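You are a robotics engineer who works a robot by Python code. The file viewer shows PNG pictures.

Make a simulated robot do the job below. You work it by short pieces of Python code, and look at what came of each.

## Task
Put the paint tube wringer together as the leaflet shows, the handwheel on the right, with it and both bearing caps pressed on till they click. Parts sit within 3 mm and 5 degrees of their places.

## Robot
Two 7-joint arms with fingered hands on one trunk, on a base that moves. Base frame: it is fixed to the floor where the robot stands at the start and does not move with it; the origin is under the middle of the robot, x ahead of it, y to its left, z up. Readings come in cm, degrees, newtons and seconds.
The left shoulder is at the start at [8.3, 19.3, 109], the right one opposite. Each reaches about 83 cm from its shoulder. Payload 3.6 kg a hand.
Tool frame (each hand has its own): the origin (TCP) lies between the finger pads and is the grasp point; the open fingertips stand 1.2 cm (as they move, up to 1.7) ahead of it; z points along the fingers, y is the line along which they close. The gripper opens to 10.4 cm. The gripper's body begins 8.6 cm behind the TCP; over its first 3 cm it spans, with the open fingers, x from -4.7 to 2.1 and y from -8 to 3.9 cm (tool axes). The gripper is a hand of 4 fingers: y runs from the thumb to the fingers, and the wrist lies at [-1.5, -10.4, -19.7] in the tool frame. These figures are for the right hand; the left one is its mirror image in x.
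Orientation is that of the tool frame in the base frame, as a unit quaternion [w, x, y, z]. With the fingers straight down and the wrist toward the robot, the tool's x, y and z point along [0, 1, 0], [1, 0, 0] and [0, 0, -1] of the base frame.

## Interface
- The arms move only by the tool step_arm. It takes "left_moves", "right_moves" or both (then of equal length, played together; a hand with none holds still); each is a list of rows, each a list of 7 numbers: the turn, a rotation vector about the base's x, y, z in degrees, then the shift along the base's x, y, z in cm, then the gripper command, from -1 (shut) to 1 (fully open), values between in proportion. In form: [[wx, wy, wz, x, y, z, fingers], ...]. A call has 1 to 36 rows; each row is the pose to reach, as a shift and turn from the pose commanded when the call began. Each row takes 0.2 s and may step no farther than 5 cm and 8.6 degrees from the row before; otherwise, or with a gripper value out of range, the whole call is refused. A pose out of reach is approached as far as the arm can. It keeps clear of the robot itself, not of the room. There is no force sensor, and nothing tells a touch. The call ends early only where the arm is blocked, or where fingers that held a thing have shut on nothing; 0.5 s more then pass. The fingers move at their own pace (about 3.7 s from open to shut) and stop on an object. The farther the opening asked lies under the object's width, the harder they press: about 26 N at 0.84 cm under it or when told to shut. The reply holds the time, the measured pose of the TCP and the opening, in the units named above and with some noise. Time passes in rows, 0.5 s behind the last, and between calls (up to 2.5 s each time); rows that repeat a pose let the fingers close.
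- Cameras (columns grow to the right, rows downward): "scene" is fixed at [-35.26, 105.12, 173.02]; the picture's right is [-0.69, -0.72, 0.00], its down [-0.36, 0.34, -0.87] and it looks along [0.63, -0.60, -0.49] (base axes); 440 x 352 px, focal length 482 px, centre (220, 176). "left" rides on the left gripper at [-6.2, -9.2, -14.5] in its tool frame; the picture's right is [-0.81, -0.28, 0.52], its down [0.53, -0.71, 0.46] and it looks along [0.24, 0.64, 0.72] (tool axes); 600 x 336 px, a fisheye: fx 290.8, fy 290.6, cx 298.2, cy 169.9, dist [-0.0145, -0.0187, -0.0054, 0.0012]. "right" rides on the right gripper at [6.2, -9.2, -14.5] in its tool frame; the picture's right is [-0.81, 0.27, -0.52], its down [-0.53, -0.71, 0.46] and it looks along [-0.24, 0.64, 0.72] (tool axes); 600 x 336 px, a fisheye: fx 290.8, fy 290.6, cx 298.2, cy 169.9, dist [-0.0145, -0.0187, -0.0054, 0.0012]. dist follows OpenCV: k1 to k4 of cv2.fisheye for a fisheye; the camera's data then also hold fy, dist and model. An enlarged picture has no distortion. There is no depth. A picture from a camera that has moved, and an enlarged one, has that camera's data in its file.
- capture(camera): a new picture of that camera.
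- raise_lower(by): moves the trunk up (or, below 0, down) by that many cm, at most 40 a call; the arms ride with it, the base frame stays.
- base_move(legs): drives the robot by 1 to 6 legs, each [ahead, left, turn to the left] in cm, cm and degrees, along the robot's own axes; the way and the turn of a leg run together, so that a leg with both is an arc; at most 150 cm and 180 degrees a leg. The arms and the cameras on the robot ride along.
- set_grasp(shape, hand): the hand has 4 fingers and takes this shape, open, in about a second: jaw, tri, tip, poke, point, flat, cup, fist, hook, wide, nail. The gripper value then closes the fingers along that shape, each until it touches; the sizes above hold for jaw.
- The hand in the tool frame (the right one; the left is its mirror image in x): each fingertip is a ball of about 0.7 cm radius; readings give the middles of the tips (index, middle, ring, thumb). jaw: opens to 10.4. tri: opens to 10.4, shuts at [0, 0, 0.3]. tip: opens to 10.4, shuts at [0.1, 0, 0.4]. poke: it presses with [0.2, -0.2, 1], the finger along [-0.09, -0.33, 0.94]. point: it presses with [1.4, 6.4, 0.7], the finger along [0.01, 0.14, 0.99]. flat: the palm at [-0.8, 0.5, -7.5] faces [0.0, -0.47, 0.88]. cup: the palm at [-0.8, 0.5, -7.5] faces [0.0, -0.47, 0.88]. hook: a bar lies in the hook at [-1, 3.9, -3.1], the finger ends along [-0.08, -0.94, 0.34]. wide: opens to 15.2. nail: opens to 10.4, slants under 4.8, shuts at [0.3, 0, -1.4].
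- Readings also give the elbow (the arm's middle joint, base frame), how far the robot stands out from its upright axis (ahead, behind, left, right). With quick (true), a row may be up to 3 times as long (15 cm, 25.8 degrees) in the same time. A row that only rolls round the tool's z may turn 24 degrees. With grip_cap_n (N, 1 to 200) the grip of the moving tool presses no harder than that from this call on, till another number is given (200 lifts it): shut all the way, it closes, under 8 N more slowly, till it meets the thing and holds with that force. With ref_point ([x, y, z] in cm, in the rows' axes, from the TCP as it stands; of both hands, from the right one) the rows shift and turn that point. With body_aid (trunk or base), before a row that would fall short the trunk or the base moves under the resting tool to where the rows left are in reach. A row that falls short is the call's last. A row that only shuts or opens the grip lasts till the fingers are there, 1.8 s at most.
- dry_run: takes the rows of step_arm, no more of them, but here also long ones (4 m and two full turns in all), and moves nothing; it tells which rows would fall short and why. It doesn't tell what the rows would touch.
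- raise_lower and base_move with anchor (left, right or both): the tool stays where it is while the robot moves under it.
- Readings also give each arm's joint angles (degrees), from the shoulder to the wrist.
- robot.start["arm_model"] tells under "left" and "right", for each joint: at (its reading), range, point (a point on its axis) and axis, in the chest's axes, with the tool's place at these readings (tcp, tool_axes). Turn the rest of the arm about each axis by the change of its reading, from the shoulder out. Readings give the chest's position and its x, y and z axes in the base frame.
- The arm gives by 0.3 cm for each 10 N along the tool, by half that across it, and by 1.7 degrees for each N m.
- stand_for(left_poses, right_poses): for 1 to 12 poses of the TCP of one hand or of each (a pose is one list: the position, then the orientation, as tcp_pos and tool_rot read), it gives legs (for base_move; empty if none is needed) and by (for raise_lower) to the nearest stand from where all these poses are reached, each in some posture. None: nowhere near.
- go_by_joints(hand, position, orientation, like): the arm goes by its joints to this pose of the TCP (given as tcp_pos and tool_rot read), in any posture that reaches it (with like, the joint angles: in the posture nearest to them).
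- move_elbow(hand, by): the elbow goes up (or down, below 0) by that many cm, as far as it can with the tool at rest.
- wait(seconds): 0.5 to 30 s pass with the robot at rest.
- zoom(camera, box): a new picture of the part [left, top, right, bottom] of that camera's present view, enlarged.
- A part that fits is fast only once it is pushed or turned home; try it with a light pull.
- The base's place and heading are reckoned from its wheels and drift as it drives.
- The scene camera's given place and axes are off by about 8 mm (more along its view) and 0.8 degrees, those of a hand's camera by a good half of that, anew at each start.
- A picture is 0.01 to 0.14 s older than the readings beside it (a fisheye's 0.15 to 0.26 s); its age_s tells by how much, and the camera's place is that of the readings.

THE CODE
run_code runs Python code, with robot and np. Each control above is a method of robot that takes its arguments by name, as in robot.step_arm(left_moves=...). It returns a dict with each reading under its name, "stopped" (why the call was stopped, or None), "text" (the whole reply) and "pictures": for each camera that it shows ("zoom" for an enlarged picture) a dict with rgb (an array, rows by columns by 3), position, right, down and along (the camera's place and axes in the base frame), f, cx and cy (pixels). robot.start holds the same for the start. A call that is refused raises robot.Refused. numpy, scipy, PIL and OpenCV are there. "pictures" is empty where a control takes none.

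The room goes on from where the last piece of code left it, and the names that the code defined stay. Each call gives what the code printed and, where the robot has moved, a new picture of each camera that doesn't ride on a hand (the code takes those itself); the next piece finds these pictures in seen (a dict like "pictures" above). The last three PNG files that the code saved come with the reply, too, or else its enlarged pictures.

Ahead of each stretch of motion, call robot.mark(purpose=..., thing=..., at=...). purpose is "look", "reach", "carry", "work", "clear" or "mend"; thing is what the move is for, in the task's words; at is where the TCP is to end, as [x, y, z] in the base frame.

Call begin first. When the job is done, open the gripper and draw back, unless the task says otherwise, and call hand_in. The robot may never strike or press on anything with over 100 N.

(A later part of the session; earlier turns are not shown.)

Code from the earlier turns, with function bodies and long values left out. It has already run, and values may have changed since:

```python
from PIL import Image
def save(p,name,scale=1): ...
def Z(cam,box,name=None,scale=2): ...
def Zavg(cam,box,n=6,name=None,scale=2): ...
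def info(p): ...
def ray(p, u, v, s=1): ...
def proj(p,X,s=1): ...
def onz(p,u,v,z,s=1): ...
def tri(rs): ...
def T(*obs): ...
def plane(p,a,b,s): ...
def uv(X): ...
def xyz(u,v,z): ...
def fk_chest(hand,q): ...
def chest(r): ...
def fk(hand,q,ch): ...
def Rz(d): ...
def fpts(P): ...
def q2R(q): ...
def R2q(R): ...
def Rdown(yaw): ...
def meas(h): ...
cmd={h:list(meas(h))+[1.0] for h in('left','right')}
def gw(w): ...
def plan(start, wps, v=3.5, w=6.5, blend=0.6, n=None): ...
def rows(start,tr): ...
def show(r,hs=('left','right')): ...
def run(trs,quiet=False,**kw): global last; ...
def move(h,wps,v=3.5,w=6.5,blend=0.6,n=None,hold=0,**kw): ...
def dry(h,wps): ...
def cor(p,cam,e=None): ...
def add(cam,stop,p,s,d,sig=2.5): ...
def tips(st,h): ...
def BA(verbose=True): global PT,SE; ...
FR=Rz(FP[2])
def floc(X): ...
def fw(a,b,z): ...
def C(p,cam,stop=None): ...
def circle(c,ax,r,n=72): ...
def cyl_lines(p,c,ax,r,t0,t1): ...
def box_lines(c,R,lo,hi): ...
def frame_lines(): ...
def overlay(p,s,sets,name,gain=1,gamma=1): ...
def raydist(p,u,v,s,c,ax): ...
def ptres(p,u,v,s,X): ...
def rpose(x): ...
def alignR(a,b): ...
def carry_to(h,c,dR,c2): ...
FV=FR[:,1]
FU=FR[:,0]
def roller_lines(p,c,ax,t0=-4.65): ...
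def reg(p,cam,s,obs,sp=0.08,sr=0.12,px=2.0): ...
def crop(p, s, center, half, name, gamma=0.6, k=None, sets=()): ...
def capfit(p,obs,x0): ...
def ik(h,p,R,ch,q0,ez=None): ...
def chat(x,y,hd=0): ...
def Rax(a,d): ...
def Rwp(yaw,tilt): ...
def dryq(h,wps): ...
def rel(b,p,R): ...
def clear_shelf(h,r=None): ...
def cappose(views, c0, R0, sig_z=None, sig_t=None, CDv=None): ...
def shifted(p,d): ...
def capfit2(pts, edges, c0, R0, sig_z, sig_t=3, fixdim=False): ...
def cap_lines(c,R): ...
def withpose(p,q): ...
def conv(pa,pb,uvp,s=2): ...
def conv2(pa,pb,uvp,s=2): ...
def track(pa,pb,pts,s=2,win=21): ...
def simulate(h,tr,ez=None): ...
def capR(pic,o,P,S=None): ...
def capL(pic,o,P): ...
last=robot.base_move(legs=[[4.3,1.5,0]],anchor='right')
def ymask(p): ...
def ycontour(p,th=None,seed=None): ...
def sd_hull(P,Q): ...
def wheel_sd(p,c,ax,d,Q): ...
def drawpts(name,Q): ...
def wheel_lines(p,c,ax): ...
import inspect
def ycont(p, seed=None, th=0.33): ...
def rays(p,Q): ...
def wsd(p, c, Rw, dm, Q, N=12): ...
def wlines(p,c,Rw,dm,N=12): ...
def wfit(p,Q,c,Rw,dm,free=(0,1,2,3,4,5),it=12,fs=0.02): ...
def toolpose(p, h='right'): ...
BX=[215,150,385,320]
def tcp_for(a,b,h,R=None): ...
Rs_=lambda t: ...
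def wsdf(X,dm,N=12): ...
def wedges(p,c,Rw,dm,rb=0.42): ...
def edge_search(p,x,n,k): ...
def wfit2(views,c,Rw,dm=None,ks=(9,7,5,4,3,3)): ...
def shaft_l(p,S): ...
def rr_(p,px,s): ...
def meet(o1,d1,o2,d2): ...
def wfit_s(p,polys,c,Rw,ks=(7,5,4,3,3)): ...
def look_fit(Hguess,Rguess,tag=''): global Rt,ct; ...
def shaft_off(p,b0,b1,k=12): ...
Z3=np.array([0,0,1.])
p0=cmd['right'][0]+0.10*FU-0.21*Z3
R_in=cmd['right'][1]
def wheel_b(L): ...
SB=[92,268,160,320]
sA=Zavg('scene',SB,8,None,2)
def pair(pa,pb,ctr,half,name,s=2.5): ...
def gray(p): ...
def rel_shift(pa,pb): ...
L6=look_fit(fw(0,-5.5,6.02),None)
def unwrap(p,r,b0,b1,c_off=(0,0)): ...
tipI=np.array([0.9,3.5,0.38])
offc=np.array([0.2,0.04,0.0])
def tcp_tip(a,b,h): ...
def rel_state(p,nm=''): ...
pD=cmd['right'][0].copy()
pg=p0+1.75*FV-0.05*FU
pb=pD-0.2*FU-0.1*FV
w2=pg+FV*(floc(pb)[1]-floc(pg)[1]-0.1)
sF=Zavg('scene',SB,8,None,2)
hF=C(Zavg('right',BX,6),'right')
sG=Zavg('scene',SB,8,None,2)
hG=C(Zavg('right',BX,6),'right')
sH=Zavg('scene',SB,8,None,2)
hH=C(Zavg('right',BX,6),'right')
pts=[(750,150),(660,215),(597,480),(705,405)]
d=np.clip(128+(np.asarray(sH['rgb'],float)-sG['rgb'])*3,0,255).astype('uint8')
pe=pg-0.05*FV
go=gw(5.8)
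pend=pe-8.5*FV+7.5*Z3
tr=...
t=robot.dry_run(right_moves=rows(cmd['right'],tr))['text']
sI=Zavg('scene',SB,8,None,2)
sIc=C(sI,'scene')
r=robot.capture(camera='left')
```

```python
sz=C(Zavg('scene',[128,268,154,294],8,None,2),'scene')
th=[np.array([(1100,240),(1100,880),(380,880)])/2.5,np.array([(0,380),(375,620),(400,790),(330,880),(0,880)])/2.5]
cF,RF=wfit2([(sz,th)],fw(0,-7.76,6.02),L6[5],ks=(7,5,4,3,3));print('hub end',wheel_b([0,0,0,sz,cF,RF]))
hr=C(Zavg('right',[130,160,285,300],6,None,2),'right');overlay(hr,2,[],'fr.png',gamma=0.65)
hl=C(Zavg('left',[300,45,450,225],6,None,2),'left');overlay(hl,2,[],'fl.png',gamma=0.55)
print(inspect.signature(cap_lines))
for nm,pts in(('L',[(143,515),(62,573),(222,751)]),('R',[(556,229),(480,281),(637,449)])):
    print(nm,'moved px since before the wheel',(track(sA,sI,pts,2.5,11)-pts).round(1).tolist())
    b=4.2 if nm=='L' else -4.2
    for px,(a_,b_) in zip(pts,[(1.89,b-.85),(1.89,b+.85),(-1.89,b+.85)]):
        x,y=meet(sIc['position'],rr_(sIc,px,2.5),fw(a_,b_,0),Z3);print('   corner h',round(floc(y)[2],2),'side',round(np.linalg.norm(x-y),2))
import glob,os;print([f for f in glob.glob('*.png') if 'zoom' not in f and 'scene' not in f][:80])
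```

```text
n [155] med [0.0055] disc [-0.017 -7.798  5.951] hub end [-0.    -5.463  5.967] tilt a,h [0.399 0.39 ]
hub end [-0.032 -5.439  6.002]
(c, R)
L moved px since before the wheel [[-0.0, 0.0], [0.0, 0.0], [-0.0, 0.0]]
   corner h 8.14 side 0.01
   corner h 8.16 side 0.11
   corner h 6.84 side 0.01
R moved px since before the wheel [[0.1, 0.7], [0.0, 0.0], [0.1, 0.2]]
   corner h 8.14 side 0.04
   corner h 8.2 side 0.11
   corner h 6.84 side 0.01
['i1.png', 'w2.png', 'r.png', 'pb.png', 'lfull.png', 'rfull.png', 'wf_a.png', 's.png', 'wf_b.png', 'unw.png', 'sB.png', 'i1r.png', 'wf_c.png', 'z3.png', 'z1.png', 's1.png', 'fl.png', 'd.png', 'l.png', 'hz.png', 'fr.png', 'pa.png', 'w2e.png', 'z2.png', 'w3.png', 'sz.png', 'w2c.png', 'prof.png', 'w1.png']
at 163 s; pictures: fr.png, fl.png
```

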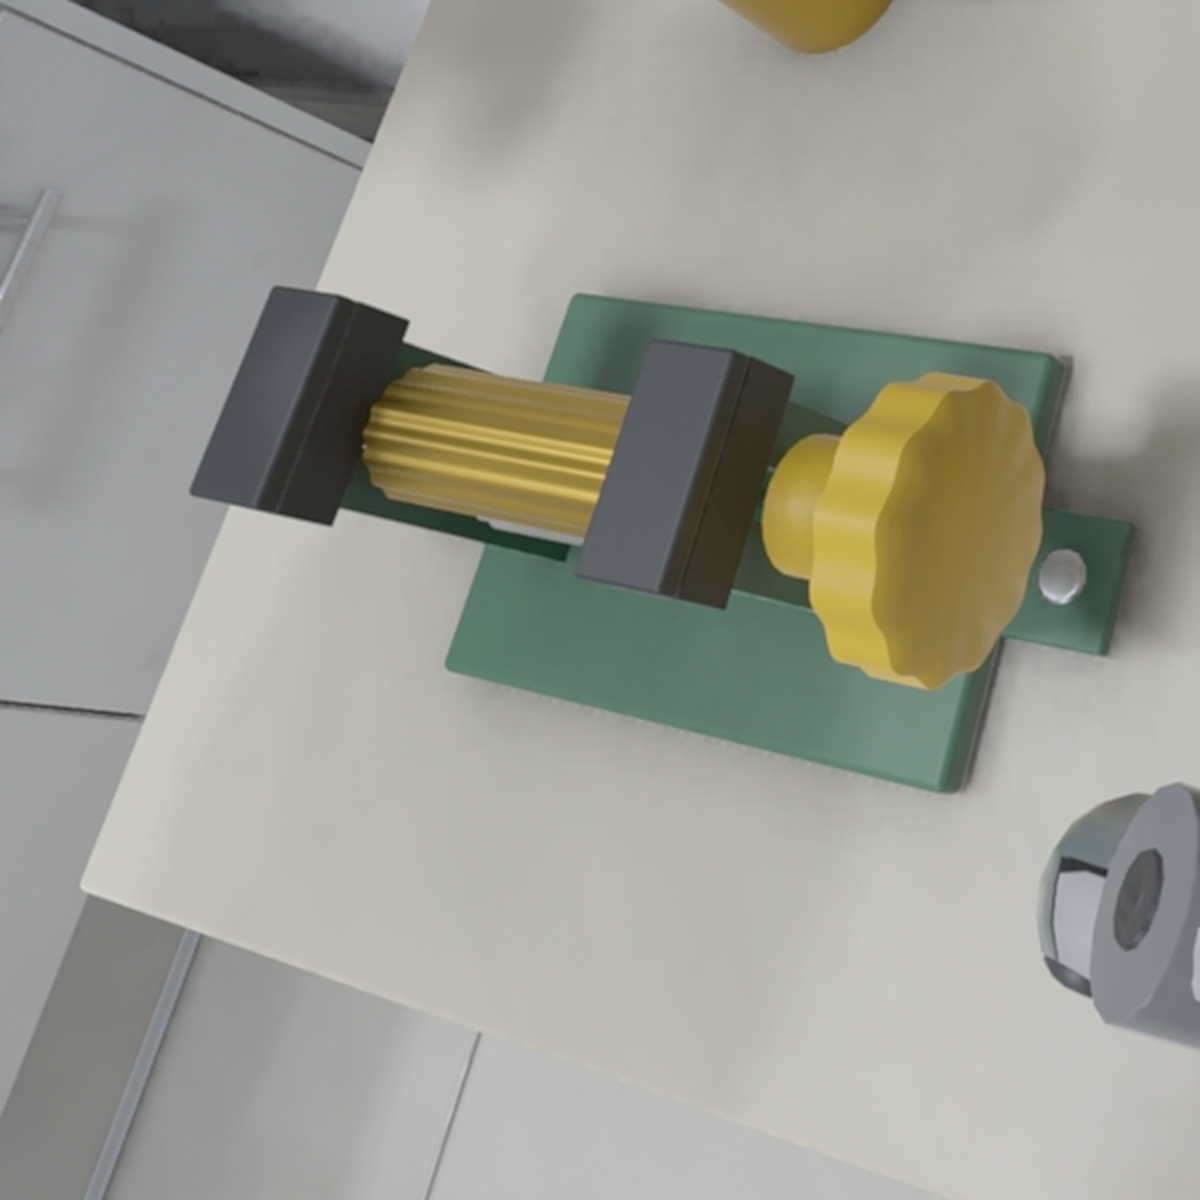

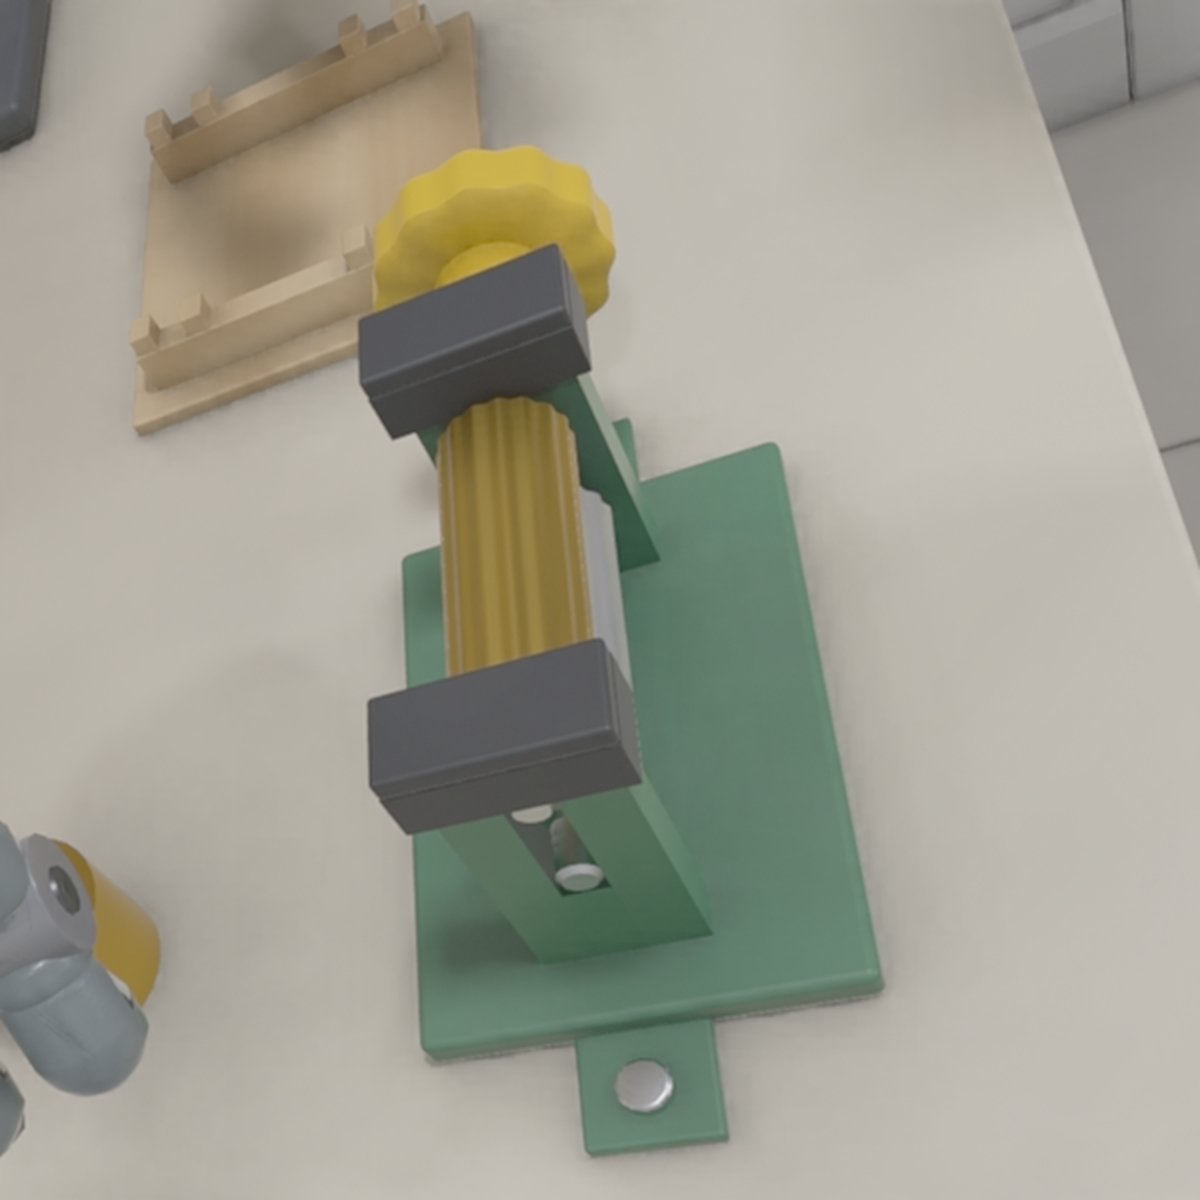

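Request:
hand_in()

```text
Handed in.
```

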